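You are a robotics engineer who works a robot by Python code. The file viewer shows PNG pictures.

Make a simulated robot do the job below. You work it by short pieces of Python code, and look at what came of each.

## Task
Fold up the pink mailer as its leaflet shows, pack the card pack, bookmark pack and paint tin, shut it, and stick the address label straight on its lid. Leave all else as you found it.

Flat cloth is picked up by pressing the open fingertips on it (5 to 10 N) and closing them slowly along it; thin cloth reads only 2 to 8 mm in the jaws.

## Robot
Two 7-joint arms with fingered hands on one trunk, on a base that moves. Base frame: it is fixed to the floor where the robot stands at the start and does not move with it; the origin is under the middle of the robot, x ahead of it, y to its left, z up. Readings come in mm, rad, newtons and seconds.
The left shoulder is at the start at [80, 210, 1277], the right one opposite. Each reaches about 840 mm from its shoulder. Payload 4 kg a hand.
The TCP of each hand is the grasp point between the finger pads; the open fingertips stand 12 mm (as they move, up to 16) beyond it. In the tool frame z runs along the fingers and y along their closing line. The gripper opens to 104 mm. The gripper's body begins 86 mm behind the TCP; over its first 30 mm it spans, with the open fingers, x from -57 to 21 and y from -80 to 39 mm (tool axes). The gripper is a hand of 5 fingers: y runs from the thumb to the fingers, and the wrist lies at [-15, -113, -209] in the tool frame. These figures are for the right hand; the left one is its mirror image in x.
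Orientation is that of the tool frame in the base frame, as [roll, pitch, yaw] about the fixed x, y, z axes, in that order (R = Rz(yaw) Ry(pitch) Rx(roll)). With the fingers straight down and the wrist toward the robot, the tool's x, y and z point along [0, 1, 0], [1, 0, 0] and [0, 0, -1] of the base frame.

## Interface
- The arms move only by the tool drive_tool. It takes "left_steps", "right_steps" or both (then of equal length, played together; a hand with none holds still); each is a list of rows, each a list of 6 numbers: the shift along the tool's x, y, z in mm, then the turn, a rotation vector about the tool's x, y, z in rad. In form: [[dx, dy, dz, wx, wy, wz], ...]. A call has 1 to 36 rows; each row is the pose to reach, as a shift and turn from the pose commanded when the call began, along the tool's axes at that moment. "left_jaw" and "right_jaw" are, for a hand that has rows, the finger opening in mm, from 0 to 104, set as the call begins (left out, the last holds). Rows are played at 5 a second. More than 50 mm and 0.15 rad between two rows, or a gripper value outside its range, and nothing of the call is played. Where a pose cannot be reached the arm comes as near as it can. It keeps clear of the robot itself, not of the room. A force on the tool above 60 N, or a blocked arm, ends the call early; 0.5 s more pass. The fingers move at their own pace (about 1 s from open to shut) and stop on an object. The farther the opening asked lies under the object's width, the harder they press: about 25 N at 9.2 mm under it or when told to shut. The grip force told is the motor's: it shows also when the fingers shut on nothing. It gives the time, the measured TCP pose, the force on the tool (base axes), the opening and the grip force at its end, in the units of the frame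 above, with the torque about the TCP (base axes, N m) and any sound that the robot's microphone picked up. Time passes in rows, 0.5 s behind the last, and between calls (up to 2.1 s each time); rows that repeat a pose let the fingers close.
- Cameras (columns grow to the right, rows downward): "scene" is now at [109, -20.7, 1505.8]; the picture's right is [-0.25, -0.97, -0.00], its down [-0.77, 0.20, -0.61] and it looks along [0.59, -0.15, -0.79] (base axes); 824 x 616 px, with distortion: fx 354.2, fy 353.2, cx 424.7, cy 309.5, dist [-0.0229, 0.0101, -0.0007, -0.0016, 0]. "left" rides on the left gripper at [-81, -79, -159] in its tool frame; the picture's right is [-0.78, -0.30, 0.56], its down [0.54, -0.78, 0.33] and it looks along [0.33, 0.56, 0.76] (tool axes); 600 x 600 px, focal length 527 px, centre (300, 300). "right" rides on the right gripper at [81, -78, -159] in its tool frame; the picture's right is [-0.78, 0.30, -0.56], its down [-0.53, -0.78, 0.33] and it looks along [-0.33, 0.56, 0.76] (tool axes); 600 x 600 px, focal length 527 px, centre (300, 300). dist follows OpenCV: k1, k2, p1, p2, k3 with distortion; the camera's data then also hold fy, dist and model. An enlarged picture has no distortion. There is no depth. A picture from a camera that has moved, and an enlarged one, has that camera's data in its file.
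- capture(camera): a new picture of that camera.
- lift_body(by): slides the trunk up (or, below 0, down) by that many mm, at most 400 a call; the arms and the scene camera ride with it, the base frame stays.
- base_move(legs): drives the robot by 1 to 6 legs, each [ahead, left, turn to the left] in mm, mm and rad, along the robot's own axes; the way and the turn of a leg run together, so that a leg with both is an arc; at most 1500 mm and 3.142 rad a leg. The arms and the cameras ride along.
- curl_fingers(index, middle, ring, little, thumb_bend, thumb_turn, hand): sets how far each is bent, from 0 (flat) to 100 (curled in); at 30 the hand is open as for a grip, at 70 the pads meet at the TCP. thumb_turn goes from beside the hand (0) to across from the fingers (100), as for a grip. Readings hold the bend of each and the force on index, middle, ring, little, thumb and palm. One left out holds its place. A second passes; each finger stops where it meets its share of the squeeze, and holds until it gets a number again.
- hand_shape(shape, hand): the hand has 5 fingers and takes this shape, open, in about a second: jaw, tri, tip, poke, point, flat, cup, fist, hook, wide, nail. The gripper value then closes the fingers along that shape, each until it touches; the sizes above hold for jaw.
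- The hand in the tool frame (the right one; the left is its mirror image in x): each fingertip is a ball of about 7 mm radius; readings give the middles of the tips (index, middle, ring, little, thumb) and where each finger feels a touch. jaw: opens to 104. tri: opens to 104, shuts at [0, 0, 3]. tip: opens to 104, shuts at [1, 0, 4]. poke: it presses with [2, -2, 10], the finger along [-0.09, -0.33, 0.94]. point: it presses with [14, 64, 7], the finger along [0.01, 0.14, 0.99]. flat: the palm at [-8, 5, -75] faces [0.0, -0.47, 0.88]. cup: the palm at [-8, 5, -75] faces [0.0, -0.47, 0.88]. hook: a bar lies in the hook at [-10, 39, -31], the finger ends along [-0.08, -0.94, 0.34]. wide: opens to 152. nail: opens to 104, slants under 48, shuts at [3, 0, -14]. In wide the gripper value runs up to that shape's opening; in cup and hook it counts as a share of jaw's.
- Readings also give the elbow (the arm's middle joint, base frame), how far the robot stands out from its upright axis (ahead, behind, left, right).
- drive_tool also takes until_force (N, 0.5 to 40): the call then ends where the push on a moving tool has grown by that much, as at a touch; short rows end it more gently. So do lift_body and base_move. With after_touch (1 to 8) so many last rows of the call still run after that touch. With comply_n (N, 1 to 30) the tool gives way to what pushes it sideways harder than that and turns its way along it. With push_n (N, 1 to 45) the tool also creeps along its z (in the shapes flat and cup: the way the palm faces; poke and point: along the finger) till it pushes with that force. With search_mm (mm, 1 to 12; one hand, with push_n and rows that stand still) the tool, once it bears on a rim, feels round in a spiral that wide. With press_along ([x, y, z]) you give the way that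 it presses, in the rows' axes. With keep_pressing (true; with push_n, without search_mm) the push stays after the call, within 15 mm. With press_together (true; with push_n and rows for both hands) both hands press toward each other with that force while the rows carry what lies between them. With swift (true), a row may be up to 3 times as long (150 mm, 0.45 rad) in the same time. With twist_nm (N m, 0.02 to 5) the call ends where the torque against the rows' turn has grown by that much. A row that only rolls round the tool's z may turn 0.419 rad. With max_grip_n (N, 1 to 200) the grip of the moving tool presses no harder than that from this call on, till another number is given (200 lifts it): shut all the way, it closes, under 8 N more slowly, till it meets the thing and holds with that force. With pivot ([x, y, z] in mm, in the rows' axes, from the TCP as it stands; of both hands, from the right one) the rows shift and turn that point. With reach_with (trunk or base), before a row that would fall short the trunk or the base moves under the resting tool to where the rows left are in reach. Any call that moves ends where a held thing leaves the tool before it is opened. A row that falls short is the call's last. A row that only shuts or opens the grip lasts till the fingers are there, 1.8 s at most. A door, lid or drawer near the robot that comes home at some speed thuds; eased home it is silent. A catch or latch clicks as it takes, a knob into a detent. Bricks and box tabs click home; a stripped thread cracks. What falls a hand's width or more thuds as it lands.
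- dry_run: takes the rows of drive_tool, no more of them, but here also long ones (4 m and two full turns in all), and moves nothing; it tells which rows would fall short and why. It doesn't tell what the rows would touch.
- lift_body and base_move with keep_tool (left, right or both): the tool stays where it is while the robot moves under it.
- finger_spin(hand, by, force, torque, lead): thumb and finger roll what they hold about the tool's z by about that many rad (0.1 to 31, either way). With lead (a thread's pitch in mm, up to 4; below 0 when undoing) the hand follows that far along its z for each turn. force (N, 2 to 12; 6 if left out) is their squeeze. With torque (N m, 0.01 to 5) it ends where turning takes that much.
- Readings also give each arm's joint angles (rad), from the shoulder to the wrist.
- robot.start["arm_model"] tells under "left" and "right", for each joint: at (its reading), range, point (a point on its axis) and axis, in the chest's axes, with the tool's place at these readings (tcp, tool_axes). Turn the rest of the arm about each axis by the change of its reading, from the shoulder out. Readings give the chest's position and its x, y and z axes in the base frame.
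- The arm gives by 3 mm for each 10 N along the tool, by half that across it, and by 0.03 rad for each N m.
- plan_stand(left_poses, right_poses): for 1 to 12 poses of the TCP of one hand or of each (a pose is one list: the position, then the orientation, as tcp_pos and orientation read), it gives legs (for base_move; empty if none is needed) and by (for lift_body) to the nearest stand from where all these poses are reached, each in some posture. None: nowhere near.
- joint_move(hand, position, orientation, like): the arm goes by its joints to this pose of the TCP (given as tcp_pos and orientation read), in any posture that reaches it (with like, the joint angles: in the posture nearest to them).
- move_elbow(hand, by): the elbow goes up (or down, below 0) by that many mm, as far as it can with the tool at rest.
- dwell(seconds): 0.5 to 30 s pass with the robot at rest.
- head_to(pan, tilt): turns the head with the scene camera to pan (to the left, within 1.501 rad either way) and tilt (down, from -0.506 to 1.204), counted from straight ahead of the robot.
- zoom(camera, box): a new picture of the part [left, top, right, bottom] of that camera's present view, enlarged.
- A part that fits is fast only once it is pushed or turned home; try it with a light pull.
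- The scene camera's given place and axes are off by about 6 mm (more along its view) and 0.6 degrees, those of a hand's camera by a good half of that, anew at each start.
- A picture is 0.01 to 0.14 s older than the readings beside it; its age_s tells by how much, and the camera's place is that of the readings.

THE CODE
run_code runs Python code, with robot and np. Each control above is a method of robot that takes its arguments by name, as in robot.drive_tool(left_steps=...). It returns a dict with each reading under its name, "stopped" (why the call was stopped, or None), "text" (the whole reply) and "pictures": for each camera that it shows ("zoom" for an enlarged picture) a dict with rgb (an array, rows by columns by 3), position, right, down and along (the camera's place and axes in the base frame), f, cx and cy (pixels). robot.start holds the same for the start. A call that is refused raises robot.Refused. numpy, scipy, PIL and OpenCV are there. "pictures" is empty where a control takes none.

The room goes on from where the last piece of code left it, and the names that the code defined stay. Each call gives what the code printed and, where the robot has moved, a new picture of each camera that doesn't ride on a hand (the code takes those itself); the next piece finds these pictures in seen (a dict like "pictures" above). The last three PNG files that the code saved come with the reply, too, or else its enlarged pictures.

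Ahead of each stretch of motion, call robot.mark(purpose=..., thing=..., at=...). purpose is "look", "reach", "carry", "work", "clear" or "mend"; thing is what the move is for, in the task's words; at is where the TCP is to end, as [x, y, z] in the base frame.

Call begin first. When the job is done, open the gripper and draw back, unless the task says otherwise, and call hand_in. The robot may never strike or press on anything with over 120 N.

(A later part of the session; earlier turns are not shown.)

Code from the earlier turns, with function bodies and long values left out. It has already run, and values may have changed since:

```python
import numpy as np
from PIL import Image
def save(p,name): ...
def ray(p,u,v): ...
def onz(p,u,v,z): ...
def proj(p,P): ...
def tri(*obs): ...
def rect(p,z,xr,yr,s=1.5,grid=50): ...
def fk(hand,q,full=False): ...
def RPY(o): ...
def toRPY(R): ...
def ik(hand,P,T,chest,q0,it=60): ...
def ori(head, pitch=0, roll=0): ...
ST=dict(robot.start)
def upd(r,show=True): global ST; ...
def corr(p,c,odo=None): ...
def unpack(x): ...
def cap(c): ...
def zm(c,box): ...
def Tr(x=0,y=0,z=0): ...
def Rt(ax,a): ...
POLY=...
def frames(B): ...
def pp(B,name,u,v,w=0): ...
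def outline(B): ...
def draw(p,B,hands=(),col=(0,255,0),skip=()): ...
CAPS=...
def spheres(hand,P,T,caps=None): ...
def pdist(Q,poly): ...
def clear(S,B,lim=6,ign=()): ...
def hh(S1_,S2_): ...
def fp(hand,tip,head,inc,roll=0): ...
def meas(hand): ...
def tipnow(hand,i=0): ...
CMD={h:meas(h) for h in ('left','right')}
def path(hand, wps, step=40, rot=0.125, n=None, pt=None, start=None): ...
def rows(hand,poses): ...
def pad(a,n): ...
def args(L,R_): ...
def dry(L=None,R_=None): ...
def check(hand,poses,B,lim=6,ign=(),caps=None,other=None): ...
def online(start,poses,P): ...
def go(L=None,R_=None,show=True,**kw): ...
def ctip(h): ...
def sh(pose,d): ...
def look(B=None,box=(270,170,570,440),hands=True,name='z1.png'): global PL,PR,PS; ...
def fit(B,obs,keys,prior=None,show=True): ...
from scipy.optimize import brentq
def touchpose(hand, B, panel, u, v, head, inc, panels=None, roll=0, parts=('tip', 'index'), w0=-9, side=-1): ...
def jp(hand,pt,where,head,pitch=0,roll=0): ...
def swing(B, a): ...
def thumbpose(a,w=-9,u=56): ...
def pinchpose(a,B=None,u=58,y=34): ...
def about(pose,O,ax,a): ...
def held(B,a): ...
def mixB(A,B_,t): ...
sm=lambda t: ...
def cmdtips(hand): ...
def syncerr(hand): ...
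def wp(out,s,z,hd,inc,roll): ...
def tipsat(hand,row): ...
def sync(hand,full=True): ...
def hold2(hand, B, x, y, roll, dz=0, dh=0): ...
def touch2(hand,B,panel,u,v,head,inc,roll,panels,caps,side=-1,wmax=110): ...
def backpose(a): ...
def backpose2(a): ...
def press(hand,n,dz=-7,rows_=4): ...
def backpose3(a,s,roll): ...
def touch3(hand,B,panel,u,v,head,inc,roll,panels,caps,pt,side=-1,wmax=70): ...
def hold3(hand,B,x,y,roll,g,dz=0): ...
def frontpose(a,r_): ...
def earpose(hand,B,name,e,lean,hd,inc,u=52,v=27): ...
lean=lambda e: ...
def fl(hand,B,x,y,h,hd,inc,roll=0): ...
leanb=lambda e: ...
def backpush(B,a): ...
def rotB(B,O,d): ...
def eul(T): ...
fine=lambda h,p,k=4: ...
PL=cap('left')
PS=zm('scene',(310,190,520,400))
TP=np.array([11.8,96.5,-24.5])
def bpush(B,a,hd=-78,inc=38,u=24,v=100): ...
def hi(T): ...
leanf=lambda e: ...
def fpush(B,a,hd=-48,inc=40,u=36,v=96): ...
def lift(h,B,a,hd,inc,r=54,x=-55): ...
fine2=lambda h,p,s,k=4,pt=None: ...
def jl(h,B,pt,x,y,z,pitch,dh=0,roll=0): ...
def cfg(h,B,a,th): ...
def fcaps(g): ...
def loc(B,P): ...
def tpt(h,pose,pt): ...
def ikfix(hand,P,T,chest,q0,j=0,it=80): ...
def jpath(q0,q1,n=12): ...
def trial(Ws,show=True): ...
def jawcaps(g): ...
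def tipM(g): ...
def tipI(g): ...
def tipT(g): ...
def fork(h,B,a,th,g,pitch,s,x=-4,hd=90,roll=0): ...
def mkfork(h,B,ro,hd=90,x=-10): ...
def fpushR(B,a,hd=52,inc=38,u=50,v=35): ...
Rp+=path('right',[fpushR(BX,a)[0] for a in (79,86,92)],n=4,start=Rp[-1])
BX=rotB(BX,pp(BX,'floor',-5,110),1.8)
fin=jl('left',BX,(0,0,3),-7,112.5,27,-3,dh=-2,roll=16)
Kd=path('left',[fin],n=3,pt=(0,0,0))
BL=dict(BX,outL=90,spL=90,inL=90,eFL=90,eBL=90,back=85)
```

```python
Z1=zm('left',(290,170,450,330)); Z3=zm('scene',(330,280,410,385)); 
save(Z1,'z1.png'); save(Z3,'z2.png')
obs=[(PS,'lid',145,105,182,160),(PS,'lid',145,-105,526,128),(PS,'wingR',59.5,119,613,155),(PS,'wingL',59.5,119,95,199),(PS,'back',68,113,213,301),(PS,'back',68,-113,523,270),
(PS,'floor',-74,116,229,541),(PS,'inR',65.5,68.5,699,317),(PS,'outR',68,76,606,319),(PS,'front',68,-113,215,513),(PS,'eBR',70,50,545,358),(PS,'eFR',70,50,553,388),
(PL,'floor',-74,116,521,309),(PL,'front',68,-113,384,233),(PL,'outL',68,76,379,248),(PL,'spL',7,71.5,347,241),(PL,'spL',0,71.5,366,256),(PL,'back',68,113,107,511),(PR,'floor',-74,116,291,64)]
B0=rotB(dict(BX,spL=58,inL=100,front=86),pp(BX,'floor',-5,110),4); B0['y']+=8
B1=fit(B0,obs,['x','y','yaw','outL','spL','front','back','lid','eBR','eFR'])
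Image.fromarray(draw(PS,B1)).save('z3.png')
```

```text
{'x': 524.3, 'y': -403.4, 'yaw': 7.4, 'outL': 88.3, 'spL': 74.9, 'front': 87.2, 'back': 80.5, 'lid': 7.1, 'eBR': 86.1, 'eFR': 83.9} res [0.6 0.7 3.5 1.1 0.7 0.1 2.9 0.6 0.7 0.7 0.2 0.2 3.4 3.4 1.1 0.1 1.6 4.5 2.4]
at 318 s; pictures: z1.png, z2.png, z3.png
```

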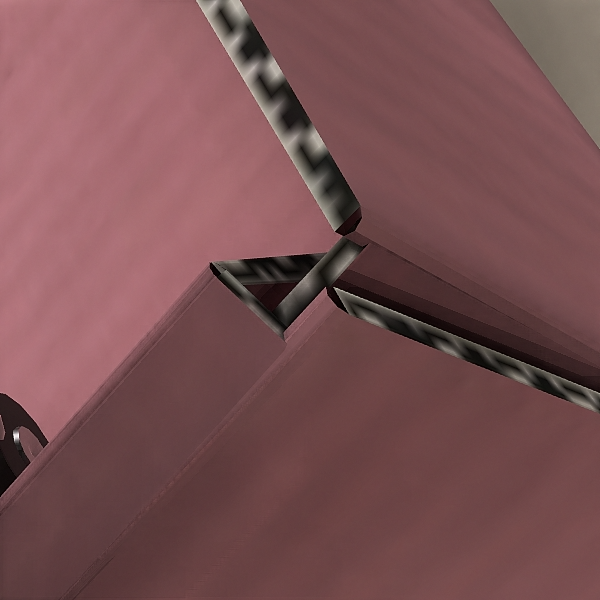

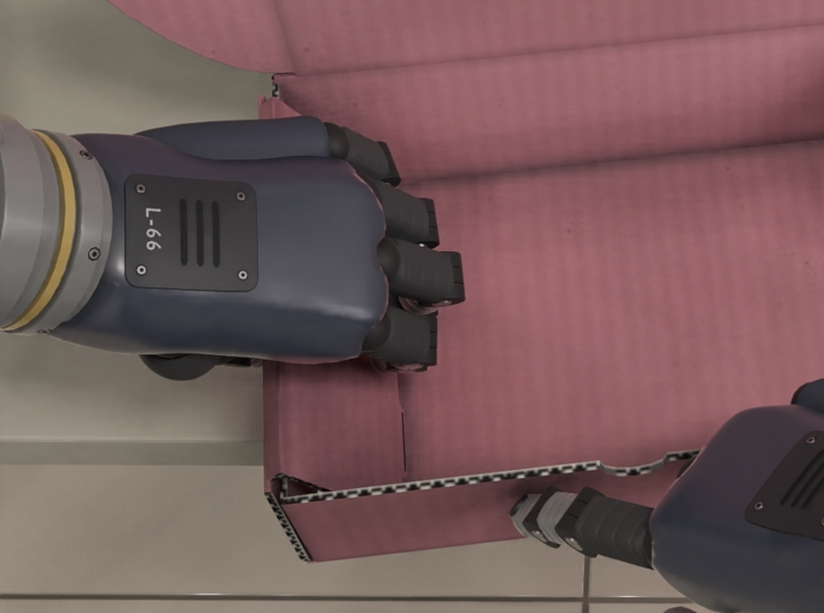

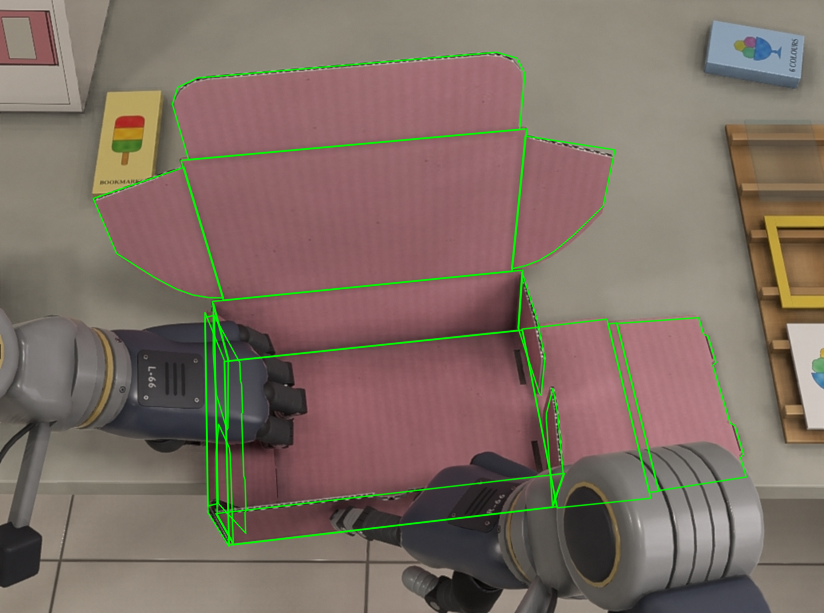

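```python
BX=dict(B1,spL=58,inL=100)
def gapto(h,pose,B,panel,caps=None):
    C,Rr,N=spheres(h,*pose,caps); M,k,sg=frames(B)[panel]; Q=(C-M[:3,3])@M[:3,:3]; Q[:,1]*=sg; d=pdist(Q,POLY[k])-Rr; i=d.argmin(); return d[i],N[i],np.round(Q[i]).tolist()
def earpress(B,a,hd=62,inc=22,u=40,dz=0):
    B2=dict(B,back=a); T=ori(B['yaw']+hd,inc-28); pt=np.array([11,76,-37.]); c=pp(B2,'eBR',u,63.3)
    f=lambda z:gapto('right',(c+[0,0,z]-T@pt,T),B2,'eBR')[0]
    z=brentq(f,4,30); return (c+[0,0,z+dz]-T@pt,T),B2
Ln=spheres('left',*meas('left'),jawcaps(30))
for a in (80,86,93):
    p,B2=earpress(BX,a); S=spheres('right',*p)
    print(a,np.round(loc(BX,tpt('right',p,TP))),gapto('right',p,B2,'eBR'),clear(S,B2,lim=25),hh(S,Ln))
e0=earpress(BX,80)[0]
wR=[sh(CMD['right'],(-12,-10,12)),sh(CMD['right'],(-5,-45,58)),sh(e0,(-30,-8,35)),sh(e0,(0,0,10))]
Rp=path('right',wR,step=42)
check('right',fine2('right',Rp,CMD['right'])[1:],BX,lim=14)
Rq=path('right',[earpress(BX,a,dz=d)[0] for a,d in ((80,0),(84,-1),(88,-1.5),(92,-2))],n=5,start=Rp[-1])
print(len(Rp)); dry(None,Rp+Rq)
```

```text
80 [ 55. -96.  68.] (np.float64(9.769962616701378e-14), 'index', [39.0, 72.0, 4.0]) {('tip', 'back'): 23.2, ('tip', 'lid'): 23.6, ('tip', 'eBR'): 5.5, ('index', 'eBR'): 0.0, ('thumb', 'eBR'): 22.6, ('tip', 'wingR'): 24.9} (152, 'tip', 'fing')
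86 [ 48. -96.  65.] (np.float64(4.867217739956686e-13), 'index', [39.0, 72.0, 4.0]) {('tip', 'back'): 23.3, ('tip', 'lid'): 23.8, ('tip', 'eBR'): 5.3, ('index', 'eBR'): 0.0, ('thumb', 'eBR'): 22.9} (150, 'tip', 'fing')
93 [ 40. -96.  61.] (np.float64(-3.7481129311345285e-13), 'index', [38.0, 72.0, 3.0]) {('tip', 'back'): 23.4, ('tip', 'lid'): 24.1, ('tip', 'eBR'): 5.2, ('index', 'eBR'): -0.0, ('thumb', 'eBR'): 23.6, ('thumb', 'eFR'): 22.0} (149, 'tip', 'fing')
right 31 rows; near: {('tip', 'front'): (10.6, 0), ('tip', 'eBR'): (11.0, 30), ('index', 'eBR'): (9.7, 30)} 
8
every row is in reach
right fingertips at the last pose, as now bent (base frame): [[577.0, -493.0, 842.0], [559.0, -601.0, 864.0], [573.0, -609.0, 869.0], [584.0, -613.0, 873.0], [549.0, -552.0, 838.0]]
at 318 s; pictures: scene
```

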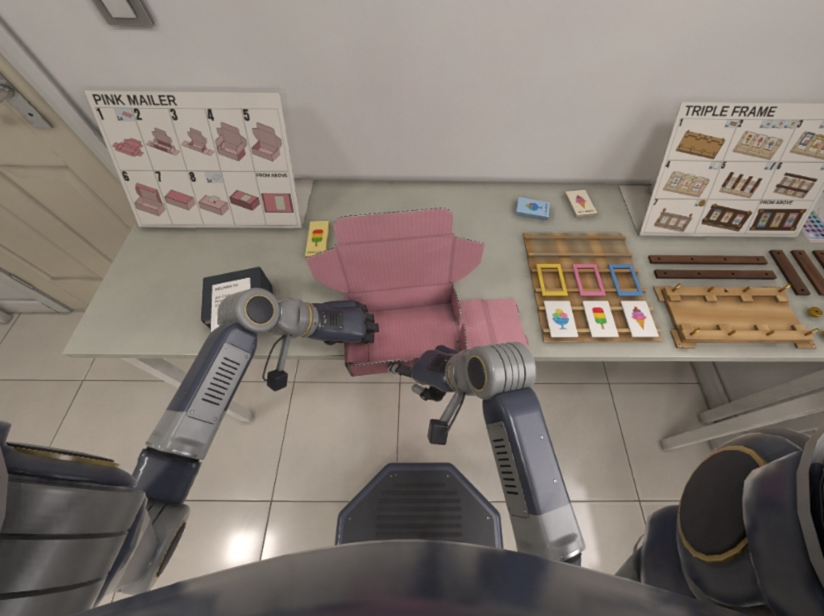

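```python
robot.mark(purpose='mend',thing='back wall: stand upright so the ear fits under the spine',at=[float(v) for v in Rq[-1][0]])
r=go(None,Rp)
print(ST['right_fingertips'][0],ST['right_elbow'])
look(BX,(310,190,520,400))
```

```text
t 320.2 stopped: None
left [506.0, -298.7, 812.9] [3.085, -0.281, 0.086] F [-0.7, -0.8, -0.4] gap 26.0 ff [8.5, 5.2, 0.3, 0.0, 15.5, 0.0]
right [569.1, -583.5, 827.2] [3.036, -0.002, 2.783] F [-0.9, 0.5, -0.1] gap 50.7 ff [0.0, 0.0, 0.0, 0.1, 0.0, 0.0]
  > left_touch: [[-7.1, 16.6, 5.7], [9.3, 16.2, 8.2], -, -, [0.2, -15.0, 2.7]]
  > right joints allow a turn about the tool's z of: [2.967, -2.269]
  right tip [ 590.2 -492.4  861.3] err 0.9 q [0.66, 0.38, -0.63, 1.36, 0.93, -1.43, -1.26]
[12.3, 95.8, -24.1] [239.4, -709.7, 975.6]
at 320 s; pictures: scene, z1.png, z2.png
```

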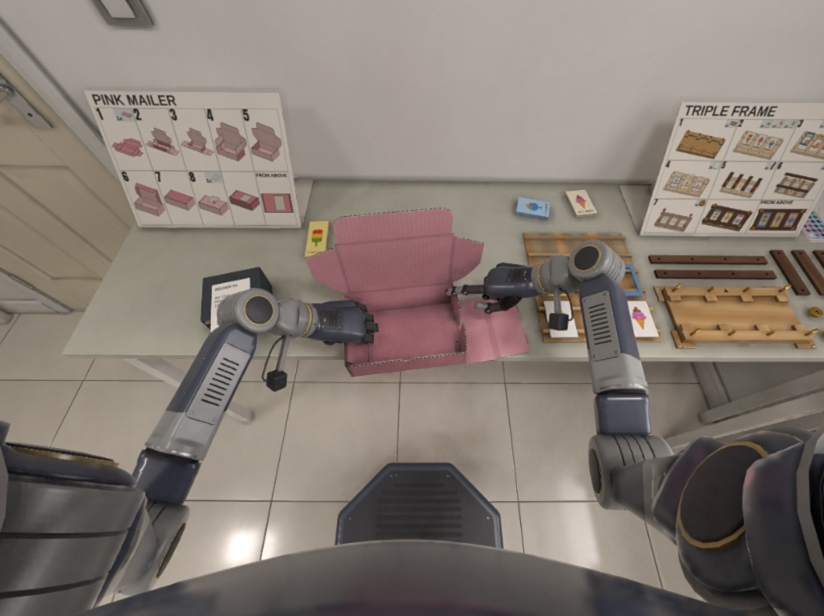

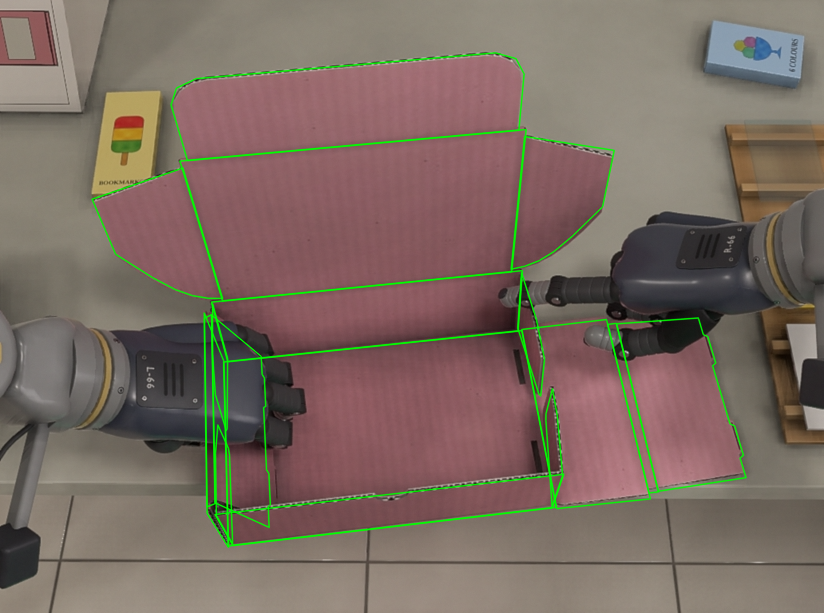

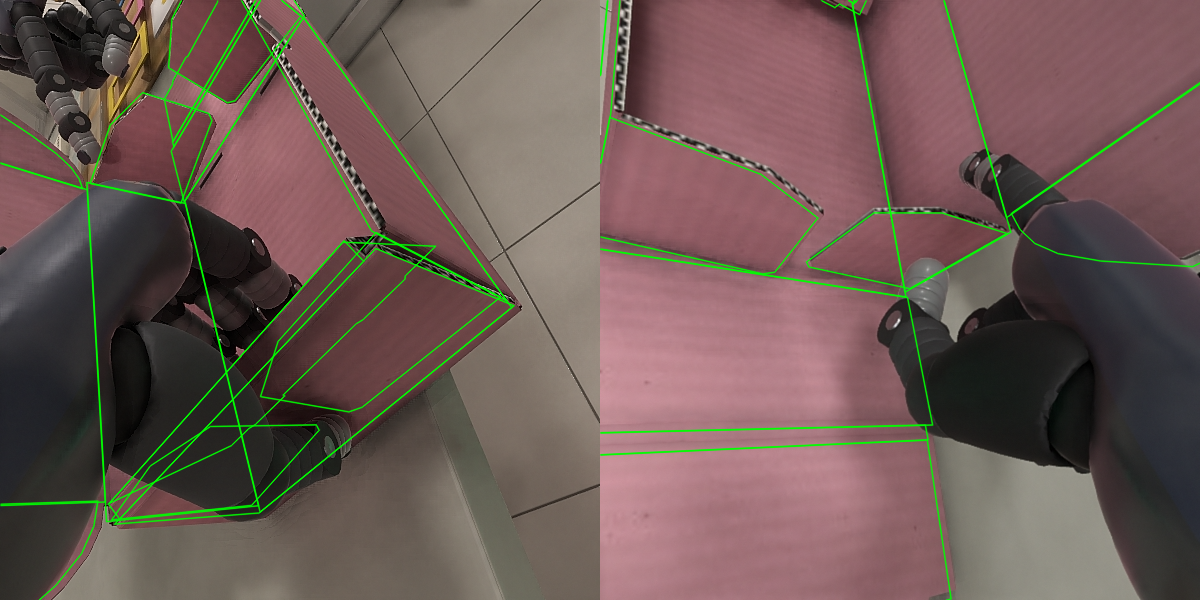

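```python
Rq=path('right',[earpress(BX,a,dz=d)[0] for a,d in ((80,0),(83,-2),(87,-3),(91,-4))],n=7)
r=go([CMD['left']]*len(Rq),Rq,left_jaw=33)
print(ST['right_fingertips'][0])
look(dict(BX,back=91),(310,190,520,400))
```

```text
t 322.2 stopped: None
left [506.4, -299.5, 814.0] [3.085, -0.281, 0.086] F [-0.4, -0.7, 1.2] gap 32.8 ff [1.3, 0.2, 0.0, 0.1, 0.3, 0.0]
right [555.7, -584.2, 806.9] [3.036, -0.002, 2.783] F [0.3, -0.2, -0.4] gap 51.2 ff [0.0, 0.0, 0.1, 0.0, 0.0, 0.1]
  > left_touch: [[-8.8, 20.1, 6.4], -, -, -, -]
  > left joints allow a turn about the tool's z of: [0.0, -3.491]
  > right joints allow a turn about the tool's z of: [3.142, -2.269]
  left tip [ 502.4 -324.9  810.5] err 2.0 q [-1.69, -0.4, 1.48, 1.65, 1.03, -1.19, -1.47]
  right tip [ 576.7 -493.   841.6] err 1.2 q [0.68, 0.32, -0.63, 1.36, 0.91, -1.41, -1.32]
[12.4, 95.9, -24.7]
at 322 s; pictures: scene, z1.png, z2.png
```

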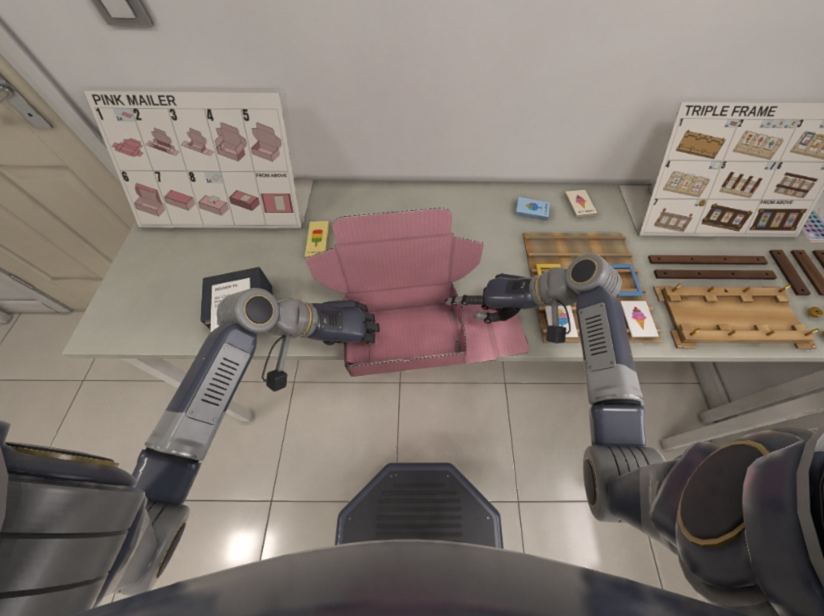

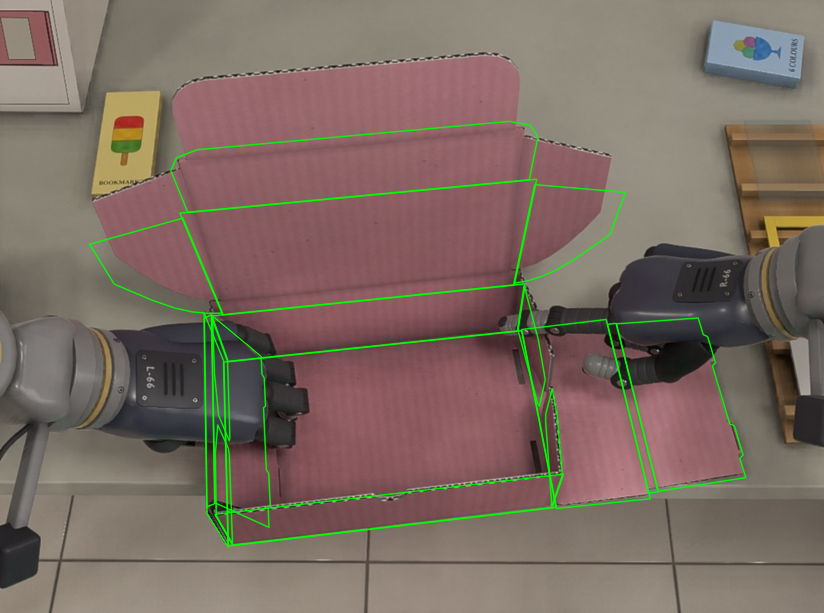

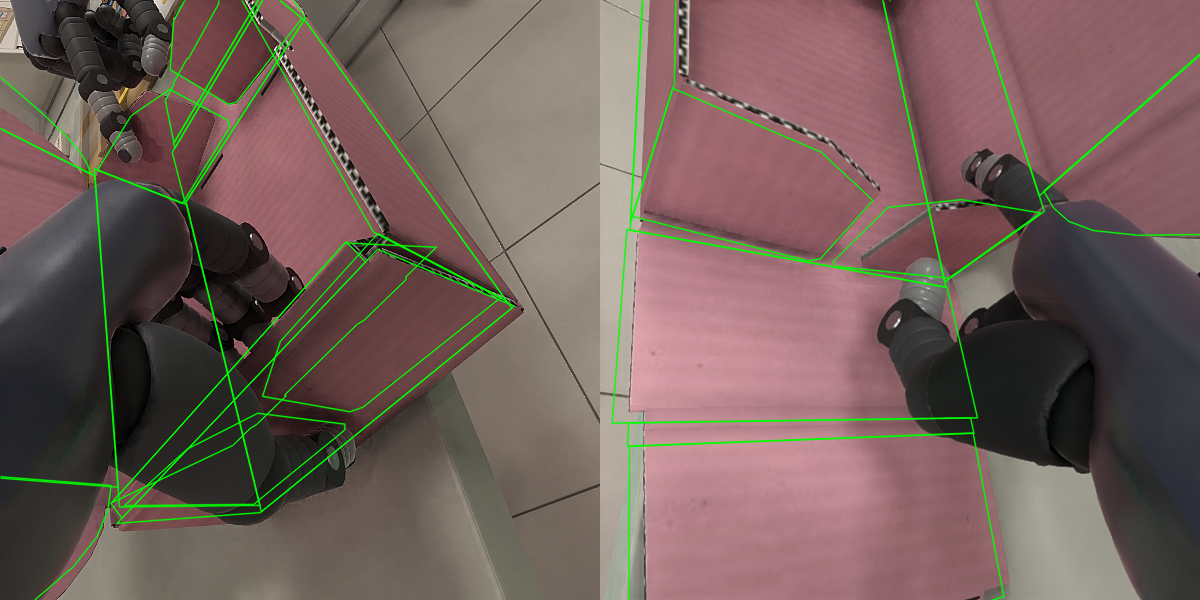

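```python
obs=[(PR,'eBR',44,63,332,209),(PR,'eBR',70,50,261,256),(PS,'eBR',70,50,552,358),(PS,'lid',145,105,181,160),(PS,'lid',145,-105,524,128),(PR,'eFR',70,50,279,190),(PR,'eFR',44,63,228,139),(PR,'front',68,113,86,80)]
B1=fit(dict(BX,eBR=78),obs,['eBR','back','eFR','front'])
BX=dict(BX,eBR=B1['eBR'],front=86)
for a in (80,86,93):
    p,B2=earpress(BX,a,hd=66,inc=2,u=38); S=spheres('right',*p)
    print(a,np.round(loc(BX,tpt('right',p,TP))),gapto('right',p,B2,'eBR'),clear(S,B2,lim=25))
Image.fromarray(np.hstack([draw(PL,BX),draw(PR,BX)])).save('z2.png')
Z=zm('left',(60,20,240,200)); save(Z,'z1.png')
```

```text
{'eBR': 80.5, 'back': 80.5, 'eFR': 90.0, 'front': 89.4} res [26.2 30.8  1.4  1.   1.4  2.7  2.5  2. ]
80 [ 57. -97.  76.] (np.float64(5.329070518200751e-15), 'index', [41.0, 72.0, -2.0]) {('tip', 'back'): 22.5, ('tip', 'lid'): 21.8, ('tip', 'eBR'): 8.3, ('index', 'eBR'): 0.0, ('thumb', 'eBR'): 16.0, ('tip', 'wingR'): 22.8, ('thumb', 'outR'): 24.8}
86 [ 50. -97.  73.] (np.float64(1.7763568394002505e-14), 'index', [40.0, 72.0, -2.0]) {('tip', 'back'): 21.7, ('tip', 'lid'): 21.2, ('index', 'lid'): 24.9, ('tip', 'eBR'): 7.9, ('index', 'eBR'): 0.0, ('thumb', 'eBR'): 15.6, ('tip', 'wingR'): 22.2, ('index', 'wingR'): 24.7, ('mid', 'outR'): 24.3, ('thumb', 'outR'): 21.6, ('mid', 'spR'): 24.9, ('thumb', 'table'): 23.6}
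93 [ 42. -97.  68.] (np.float64(-3.730349362740526e-14), 'index', [39.0, 73.0, -2.0]) {('tip', 'back'): 20.9, ('index', 'back'): 24.7, ('tip', 'lid'): 20.7, ('index', 'lid'): 23.9, ('tip', 'eBR'): 7.3, ('index', 'eBR'): -0.0, ('thumb', 'eBR'): 15.2, ('thumb', 'eFR'): 24.4, ('tip', 'wingR'): 21.7, ('index', 'wingR'): 23.7, ('mid', 'outR'): 19.8, ('ring', 'outR'): 21.2, ('thumb', 'outR'): 17.0, ('mid', 'spR'): 20.4, ('ring', 'spR'): 20.7, ('thumb', 'spR'): 21.9, ('mid', 'inR'): 21.5, ('ring', 'inR'): 20.7, ('thumb', 'inR'): 24.4, ('mid', 'table'): 21.8, ('ring', 'table'): 22.7, ('thumb', 'table'): 19.0}
at 322 s; pictures: z2.png, z1.png
```

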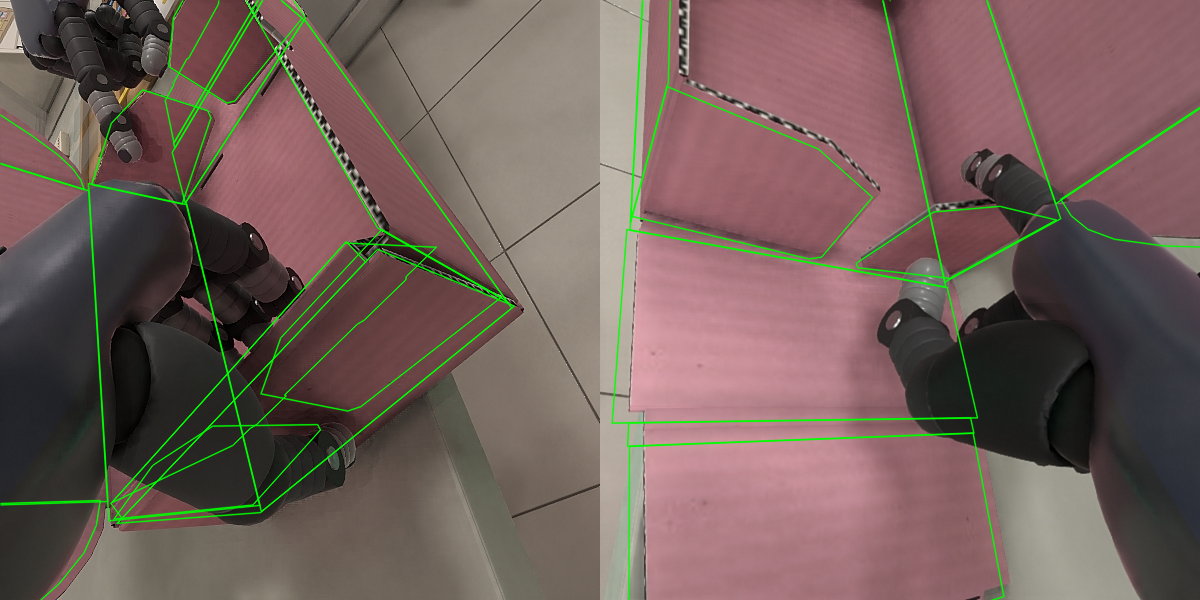

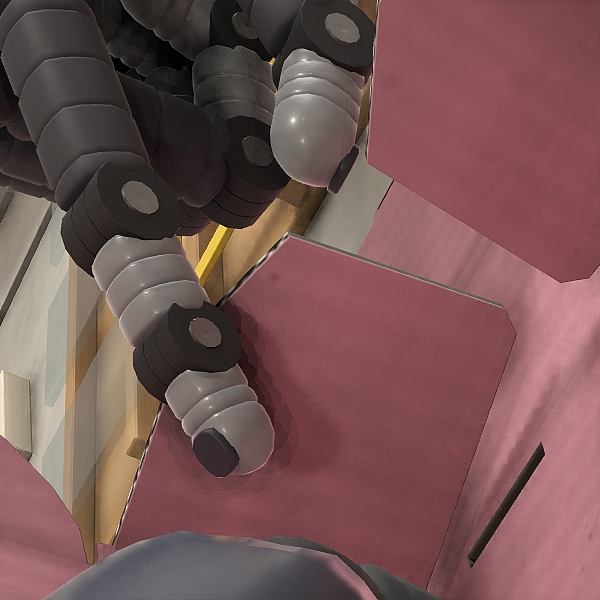

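```python
print(gapto('right',meas('right'),BX,'eBR'), loc(BX,tipnow('right')))
Zr=zm('right',(240,110,460,330)); Zs=zm('scene',(435,275,495,340))
Pk=tri((Z,289,234),(PR,332,209)); print(Pk, )
Image.fromarray(draw(Zr,BX)).save('z1.png'); Image.fromarray(draw(Zs,BX)).save('z2.png')
im=Image.fromarray(draw(Z,BX)); 
from PIL import ImageDraw
d=ImageDraw.Draw(im); C,Rr,N=spheres('right',*meas('right'))
for c,r_,n in zip(C,Rr,N):
    if n in('tip','index'):
        u,v=proj(Z,c); k=Z['f']/((c-Z['position'])@Z['along'])*r_; d.ellipse((u-k,v-k,u+k,v+k),outline=(255,255,0))
im.save('z3.png')
print(pp(BX,'eBR',44,63))
```

```text
(np.float64(-3.1678611522118993), 'index', [54.0, 62.0, 4.0]) [ 40.5 -95.6  58.6]
(array([ 553.2, -523.3,  842.6]), [1.0, 1.0])
[ 580.9 -516.8  852.3]
at 322 s; pictures: z1.png, z2.png, z3.png
```

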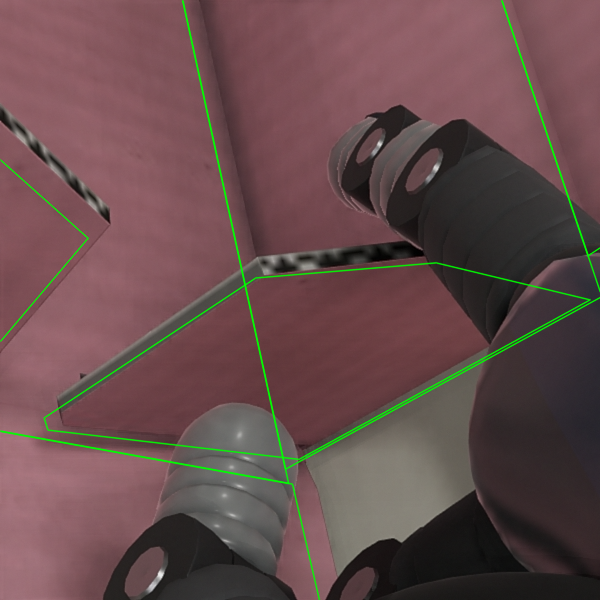

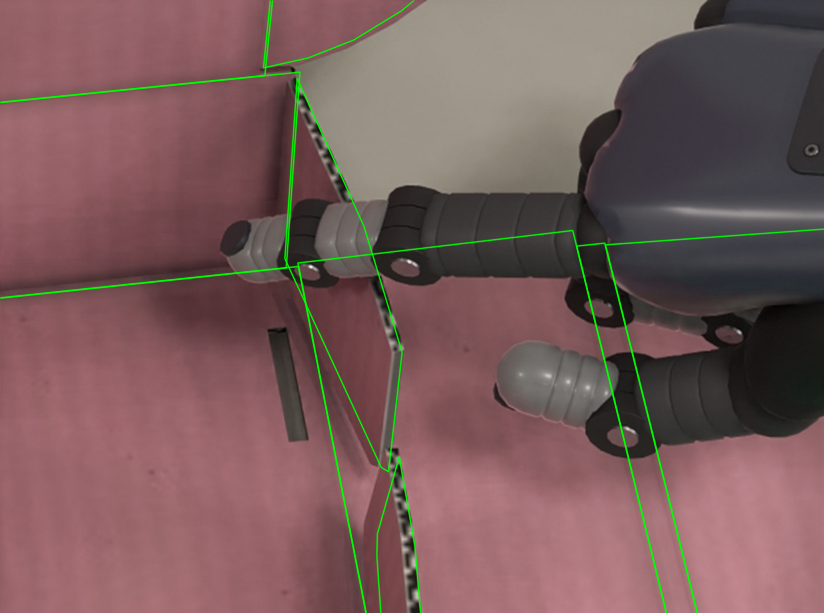

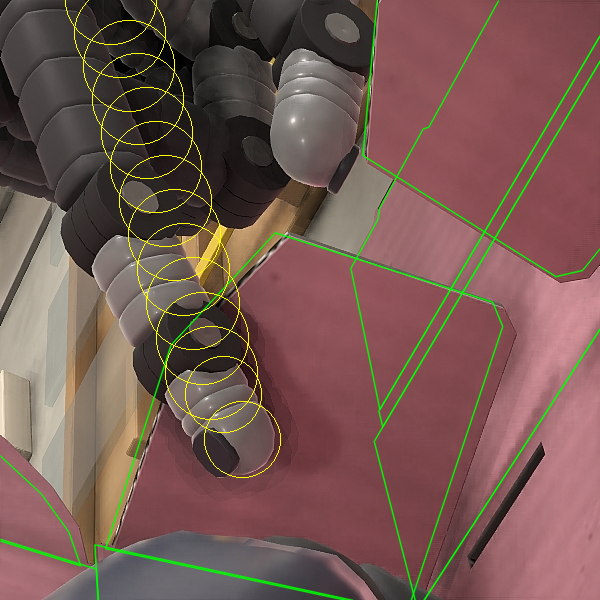

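```python
P_,T_=meas('right')
for nm,o in (('DIP',((Z,204,333),(Zs,310,273),(Zr,370,148))),('PIP',((Z,140,196),(Zs,405,267),(Zr,423,170))),('thIP',((Z,343,27),(Zs,623,436),(Zr,147,573)))):
    p,e=tri(*o); print(nm,(p-P_)@T_,e)
print(ST['right_fingertips'])
```

```text
DIP [ 16.9  83.9 -38. ] [1.6, 0.5, 1.3]
PIP [ 17.6  65.1 -55. ] [1.7, 0.8, 1.0]
thIP [ 23.3   8.3 -31. ] [2.3, 0.9, 1.5]
[[12.4, 95.9, -24.7], [-8.9, -8.5, -56.5], [-25.2, -9.4, -63.5], [-37.4, -10.1, -67.0], [17.6, 30.5, -26.2]]
at 322 s; pictures: none, as the robot has not moved
```

```python
CAPS['long']=[('tip',(12,96,-24.5),(11,84,-38),7),('index',(11,84,-38),(10,65,-55),8),('index',(10,65,-55),(8,20,-68),9)]+CAPS['long'][2:]
print(gapto('right',meas('right'),BX,'eBR'))
def earpress(B,a,hd=72,inc=6,u=39,dz=0):
    B2=dict(B,back=a); T=ori(B['yaw']+hd,inc-28); pt=np.array([10,64,-55.]); c=pp(B2,'eBR',u,63.3)
    f=lambda z:gapto('right',(c+[0,0,z]-T@pt,T),B2,'eBR')[0]
    z=brentq(f,4,30); return (c+[0,0,z+dz]-T@pt,T),B2
BX['eBR']=82
for a in (80,86,93):
    p,B2=earpress(BX,a); S=spheres('right',*p)
    print(a,np.round(loc(BX,tpt('right',p,TP))),gapto('right',p,B2,'eBR'),clear(S,B2,lim=20))
e0=earpress(BX,80)[0]
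Rp=path('right',[sh(CMD['right'],(2,0,8)),sh(e0,(0,0,6))],step=20)
check('right',fine2('right',Rp,CMD['right'])[1:],BX,lim=10)
Rq=path('right',[earpress(BX,a,dz=d)[0] for a,d in ((80,0),(83,-2),(87,-3),(91,-4))],n=6,start=Rp[-1])
print(len(Rp)); dry(None,Rp+Rq)
```

```text
(np.float64(2.509123563247769), 'index', [53.0, 68.0, 7.0])
80 [ 58. -78.  62.] (np.float64(-5.1514348342607263e-14), 'index', [40.0, 73.0, 1.0]) {('tip', 'back'): 19.8, ('tip', 'eBR'): 15.9, ('index', 'eBR'): -0.0, ('thumb', 'eBR'): 4.4, ('mid', 'outR'): 19.6, ('thumb', 'outR'): 16.8, ('thumb', 'table'): 18.8}
86 [ 51. -78.  59.] (np.float64(8.881784197001252e-15), 'index', [39.0, 73.0, 1.0]) {('tip', 'eBR'): 15.9, ('index', 'eBR'): 0.0, ('thumb', 'eBR'): 3.9, ('mid', 'outR'): 16.4, ('ring', 'outR'): 17.7, ('thumb', 'outR'): 13.6, ('mid', 'spR'): 19.9, ('mid', 'table'): 18.4, ('ring', 'table'): 19.7, ('thumb', 'table'): 15.6}
93 [ 43. -78.  55.] (np.float64(3.907985046680551e-14), 'index', [38.0, 73.0, 1.0]) {('tip', 'eBR'): 15.8, ('index', 'eBR'): 0.0, ('thumb', 'eBR'): 3.4, ('thumb', 'eFR'): 19.0, ('mid', 'outR'): 11.9, ('ring', 'outR'): 13.2, ('thumb', 'outR'): 9.1, ('mid', 'spR'): 15.5, ('ring', 'spR'): 16.0, ('mid', 'inR'): 16.3, ('ring', 'inR'): 19.9, ('mid', 'table'): 13.9, ('ring', 'table'): 15.2, ('thumb', 'table'): 11.1}
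right 15 rows; near: {('tip', 'eBR'): (6.1, 0), ('index', 'eBR'): (5.1, 0), ('thumb', 'eBR'): (4.3, 14)} 
4
every row is in reach
right fingertips at the last pose, as now bent (base frame): [[579.0, -475.0, 835.0], [580.0, -586.0, 826.0], [595.0, -593.0, 830.0], [606.0, -596.0, 834.0], [562.0, -534.0, 812.0]]
at 322 s; pictures: scene
```

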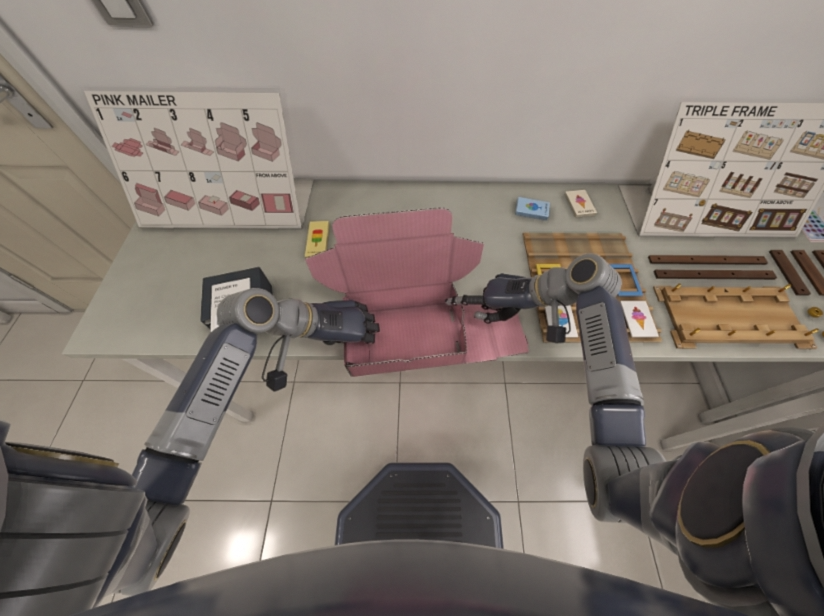

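```python
r=go(None,Rp+Rq)
print(ST['right_fingertips'][0])
look(dict(BX,back=91),(310,190,520,400))
```

```text
t 324.7 stopped: None
left [506.2, -299.4, 814.1] [3.085, -0.281, 0.086] F [0.9, 0.0, 1.2] gap 31.2 ff [0.3, 0.9, 0.0, 0.0, 0.4, 0.0]
right [576.6, -555.2, 778.5] [2.753, -0.002, 2.956] F [-0.4, 0.2, 6.2] gap 53.0 ff [7.1, 0.0, 0.0, 0.1, 1.3, 0.1]
  > left_touch: [[-7.5, 18.7, 6.7], [9.8, 16.4, 6.6], -, -, [0.4, -15.5, 2.9]]
  > right_touch: [[9.9, 60.2, -46.8], -, -, -, [23.4, 36.0, -20.3]]
  > right joints allow a turn about the tool's z of: [4.363, -1.571]
  right tip [ 579.2 -473.4  839.9] err 2.6 q [0.56, 0.45, -0.56, 0.93, 1.3, -1.38, -1.74]
[12.7, 98.1, -26.2]
at 325 s; pictures: scene, z1.png, z2.png
```

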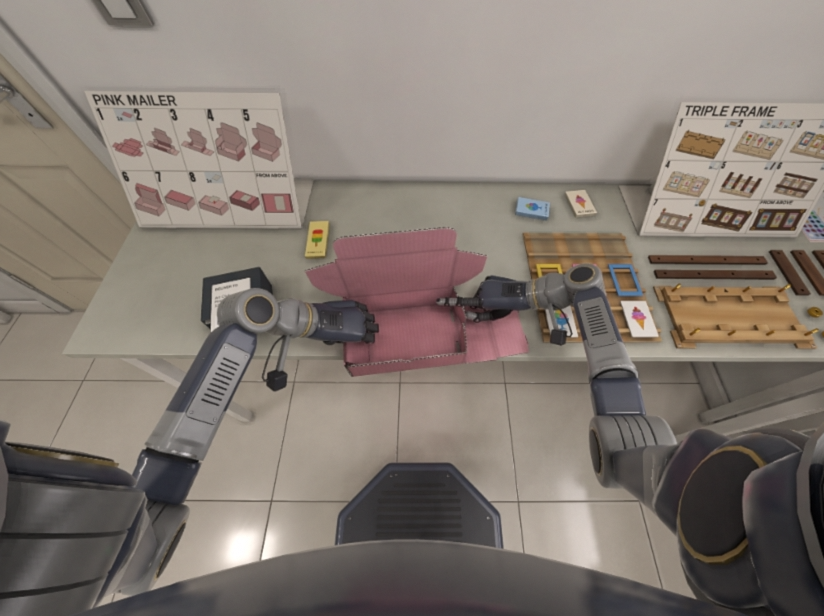

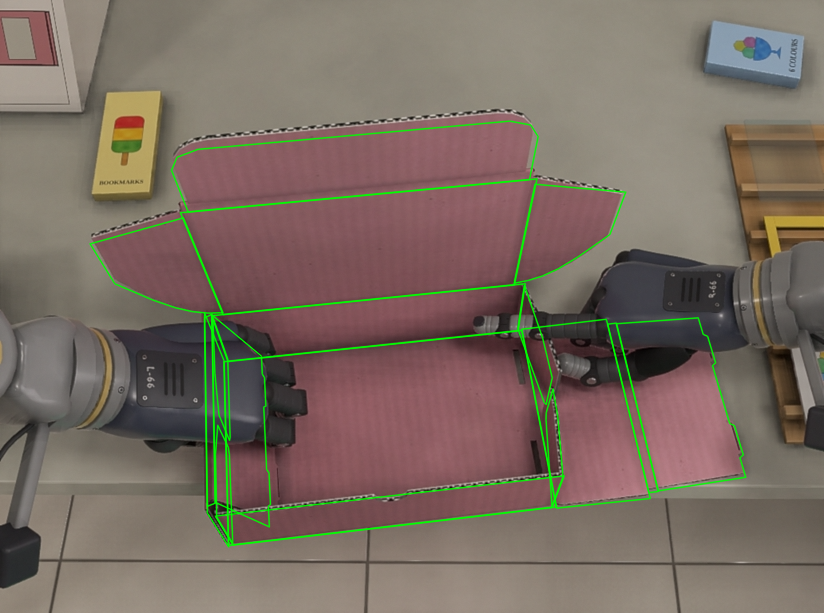

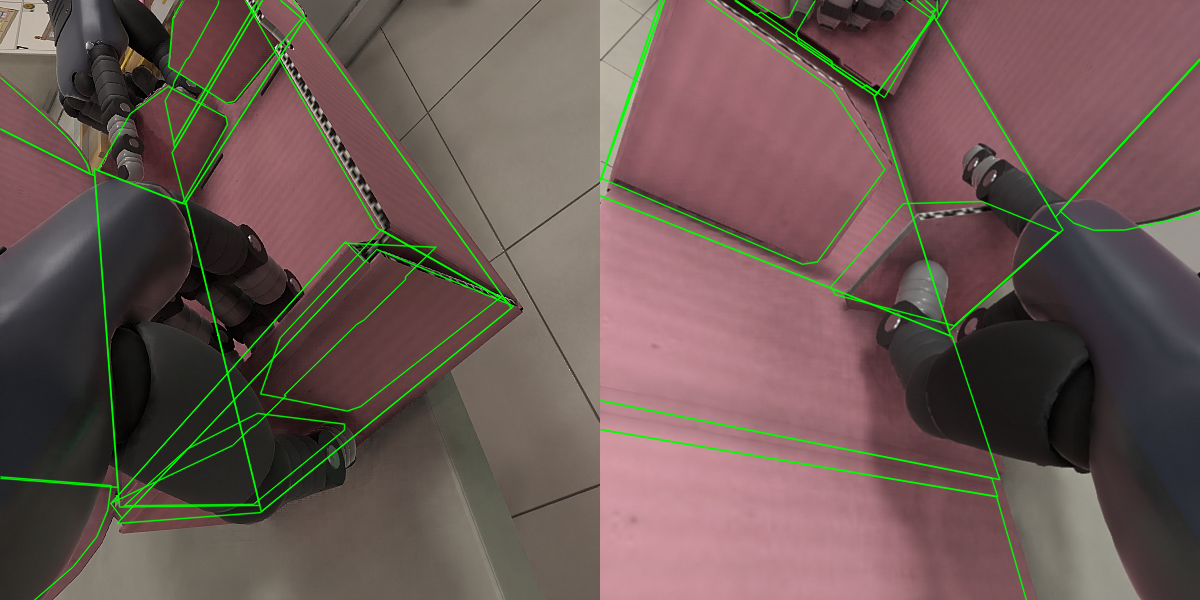

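```python
BX['back']=90
print(loc(BX,meas('left')[0]))
fin=(CMD['left'][0]+frames(BX)['floor'][0][:3,1]*6+[0,0,-2],CMD['left'][1])
robot.mark(purpose='work',thing='left inner panel: press tabs into slots',at=[float(v) for v in fin[0]])
r=go(path('left',[fin],n=7,pt=(0,0,0)),None,left_jaw=0,max_grip_n=25)
print(ST['left_fingertips'],ST['left_grasp_force'])
upd(robot.dwell(seconds=0.6))
print(ST['left_fingertips'],ST['left_grasp_force'])
look(None,(310,190,520,400))
```

```text
[ -4.6 105.4  31.1]
t 325.5 stopped: stopped in row 1 (right hand): the held thing left the tool; the commanded pose is now the measured one
left [506.3, -299.7, 813.7] [3.087, -0.281, 0.084] F [0.5, -0.4, -1.0] gap 20.8 ff [6.8, 4.5, 0.0, 0.0, 10.7, 0.1]
right [576.0, -555.9, 776.8] [2.753, -0.004, 2.955] F [-0.3, 0.0, 0.4] gap 55.1 ff [0.9, 0.0, 0.0, 0.0, 0.4, 0.1]
  > left_touch: [[-6.2, 10.2, 1.9], [10.0, 9.0, 2.0], -, -, [-1.2, 1.2, -0.5]]
  > right_touch: [[9.7, 55.9, -49.4], -, -, -, [23.1, 37.0, -21.0]]
  > left joints allow a turn about the tool's z of: [0.175, -3.491]
  > stopped in row 1 (right hand): the held thing left the tool; the commanded pose is now the measured one
  left tip [ 502.5 -315.9  811.1] err 7.9 q [-1.69, -0.4, 1.48, 1.65, 1.03, -1.19, -1.47]
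[[-5.7, 15.7, 1.9], [11.4, 13.6, 2.2], [27.3, 16.8, -0.2], [43.0, 18.2, -11.9], [-0.2, -3.7, -2.5]] 24.1
t 326.2 stopped: None
left [506.3, -299.5, 813.6] [3.088, -0.279, 0.08] F [0.4, -0.2, -0.8] gap 13.3 ff [10.2, 6.6, 1.1, 0.1, 17.7, 0.0]
right [576.0, -556.0, 776.5] [2.754, -0.004, 2.955] F [-0.1, -0.4, -0.9] gap 57.5 ff [0.0, 0.0, 0.0, 0.1, 0.0, 0.0]
  > left_mean force: [-0.21, -0.35, -0.02]
  > left_touch: [[-7.1, 9.7, 2.7], [10.7, 5.8, 2.6], [27.2, 5.4, -1.6], -, [-0.9, -0.5, -0.5]]
  > right_mean force: [0.24, 0.32, 0.21]
[[-5.2, 13.0, 2.8], [12.3, 11.3, 2.9], [28.3, 9.2, -0.4], [41.1, 12.1, -11.7], [-1.2, -6.5, -0.5]] 25.2
at 326 s; pictures: scene, z1.png, z2.png
```

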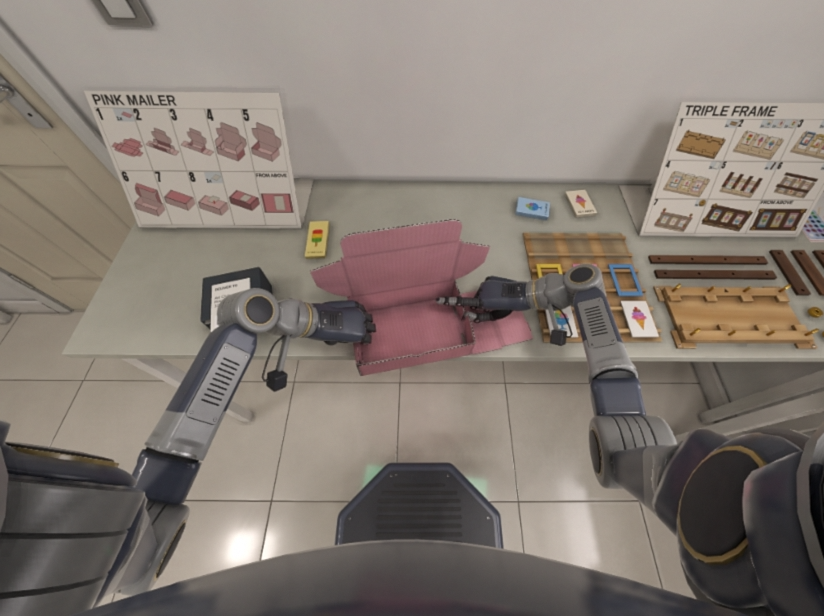

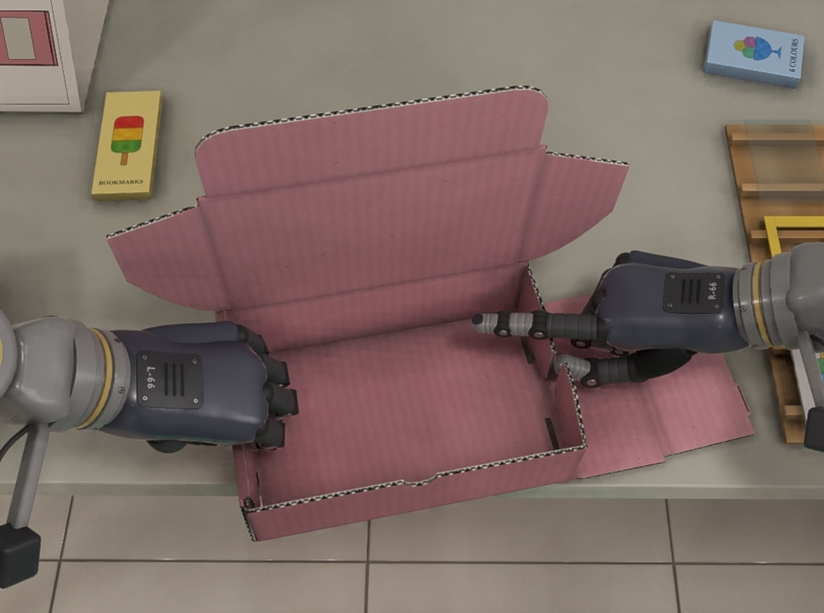

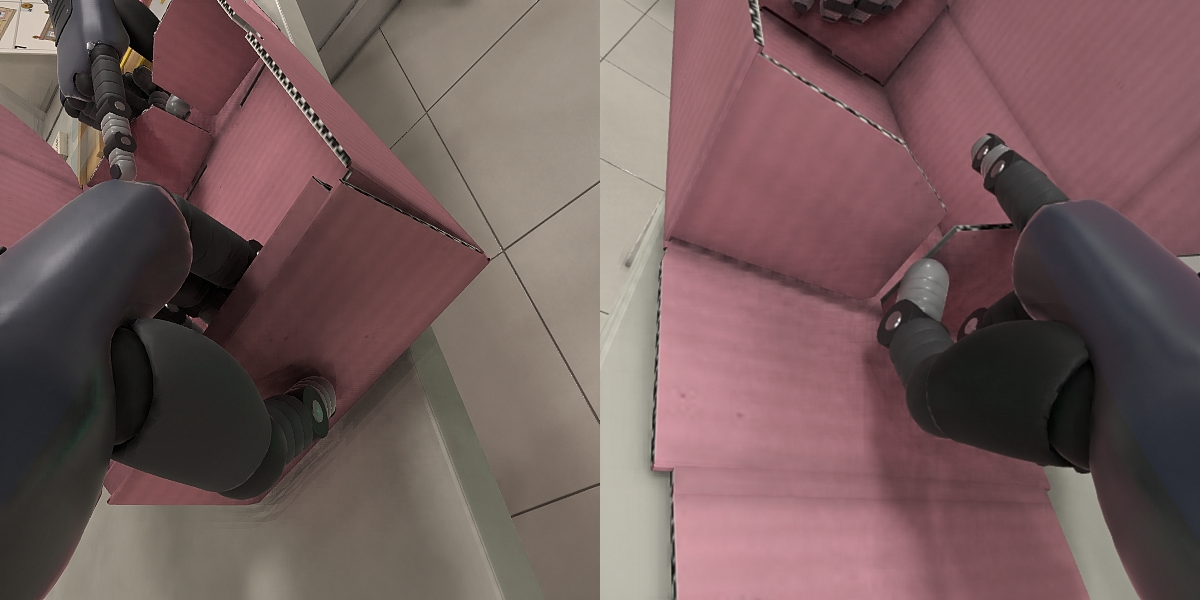

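```python
print(r['text'])
Zr=zm('right',(140,0,340,120)); Zs=zm('scene',(340,325,400,385)); Zl=zm('left',(270,120,400,250))
save(Zr,'z1.png'); save(Zs,'z2.png'); save(Zl,'z3.png')
```

```text
clock: 325.5
left_tcp_pos: [506.3, -299.7, 813.7]
left_orientation: [3.087, -0.281, 0.084]
left_contact_force: [0.5, -0.4, -1.0]
left_torque: [-0.06, 0.01, 0.0]
left_finger_gap: 20.8
left_grasp_force: 24.1
left_shape: jaw
left_bend: [66.0, 66.0, 63.0, 63.0, 65.0, 100.0]
left_finger forces: [6.8, 4.5, 0.0, 0.0, 10.7, 0.1]
left_fingertips: [[-5.7, 15.7, 1.9], [11.4, 13.6, 2.2], [27.3, 16.8, -0.2], [43.0, 18.2, -11.9], [-0.2, -3.7, -2.5]]
left_touch: [[-6.2, 10.2, 1.9], [10.0, 9.0, 2.0], -, -, [-1.2, 1.2, -0.5]]
left_joint angles: [-1.691, -0.4, 1.482, 1.653, 1.026, -1.187, -1.468]
left_elbow: [164.3, -102.2, 984.0]
right_tcp_pos: [576.0, -555.9, 776.8]
right_orientation: [2.753, -0.004, 2.955]
right_contact_force: [-0.3, 0.0, 0.4]
right_torque: [0.0, 0.02, 0.01]
right_finger_gap: 55.1
right_grasp_force: 0.3
right_shape: fingers
right_bend: [0.0, 100.0, 100.0, 100.0, 98.0, 87.0]
right_finger forces: [0.9, 0.0, 0.0, 0.0, 0.4, 0.1]
right_fingertips: [[11.1, 101.1, -29.0], [-8.9, -8.5, -56.5], [-25.2, -9.4, -63.5], [-37.4, -10.1, -67.0], [17.9, 31.2, -25.6]]
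right_touch: [[9.7, 55.9, -49.4], -, -, -, [23.1, 37.0, -21.0]]
right_joint angles: [0.562, 0.452, -0.557, 0.934, 1.297, -1.384, -1.738]
right_elbow: [261.0, -710.0, 979.9]
left joints allow a turn about the tool's z of: [0.175, -3.491]
trunk travel left (down, up): [-634.0, 206.0]
robot x, y, heading: [84.2, -430.6, -0.001]
stands out: [547.0, 270.0, 396.0, 364.0]
chest position: [91.0, -431.3, 1260.0]
chest axes: [[1.0, 0.0002, -0.0021], [-0.0002, 1.0, 0.0], [0.0021, 0.0, 1.0]]
head pan, tilt: [0.002, 1.049]
stopped in row 1 (right hand): the held thing left the tool; the commanded pose is now the measured one
at 326 s; pictures: z1.png, z2.png, z3.png
```

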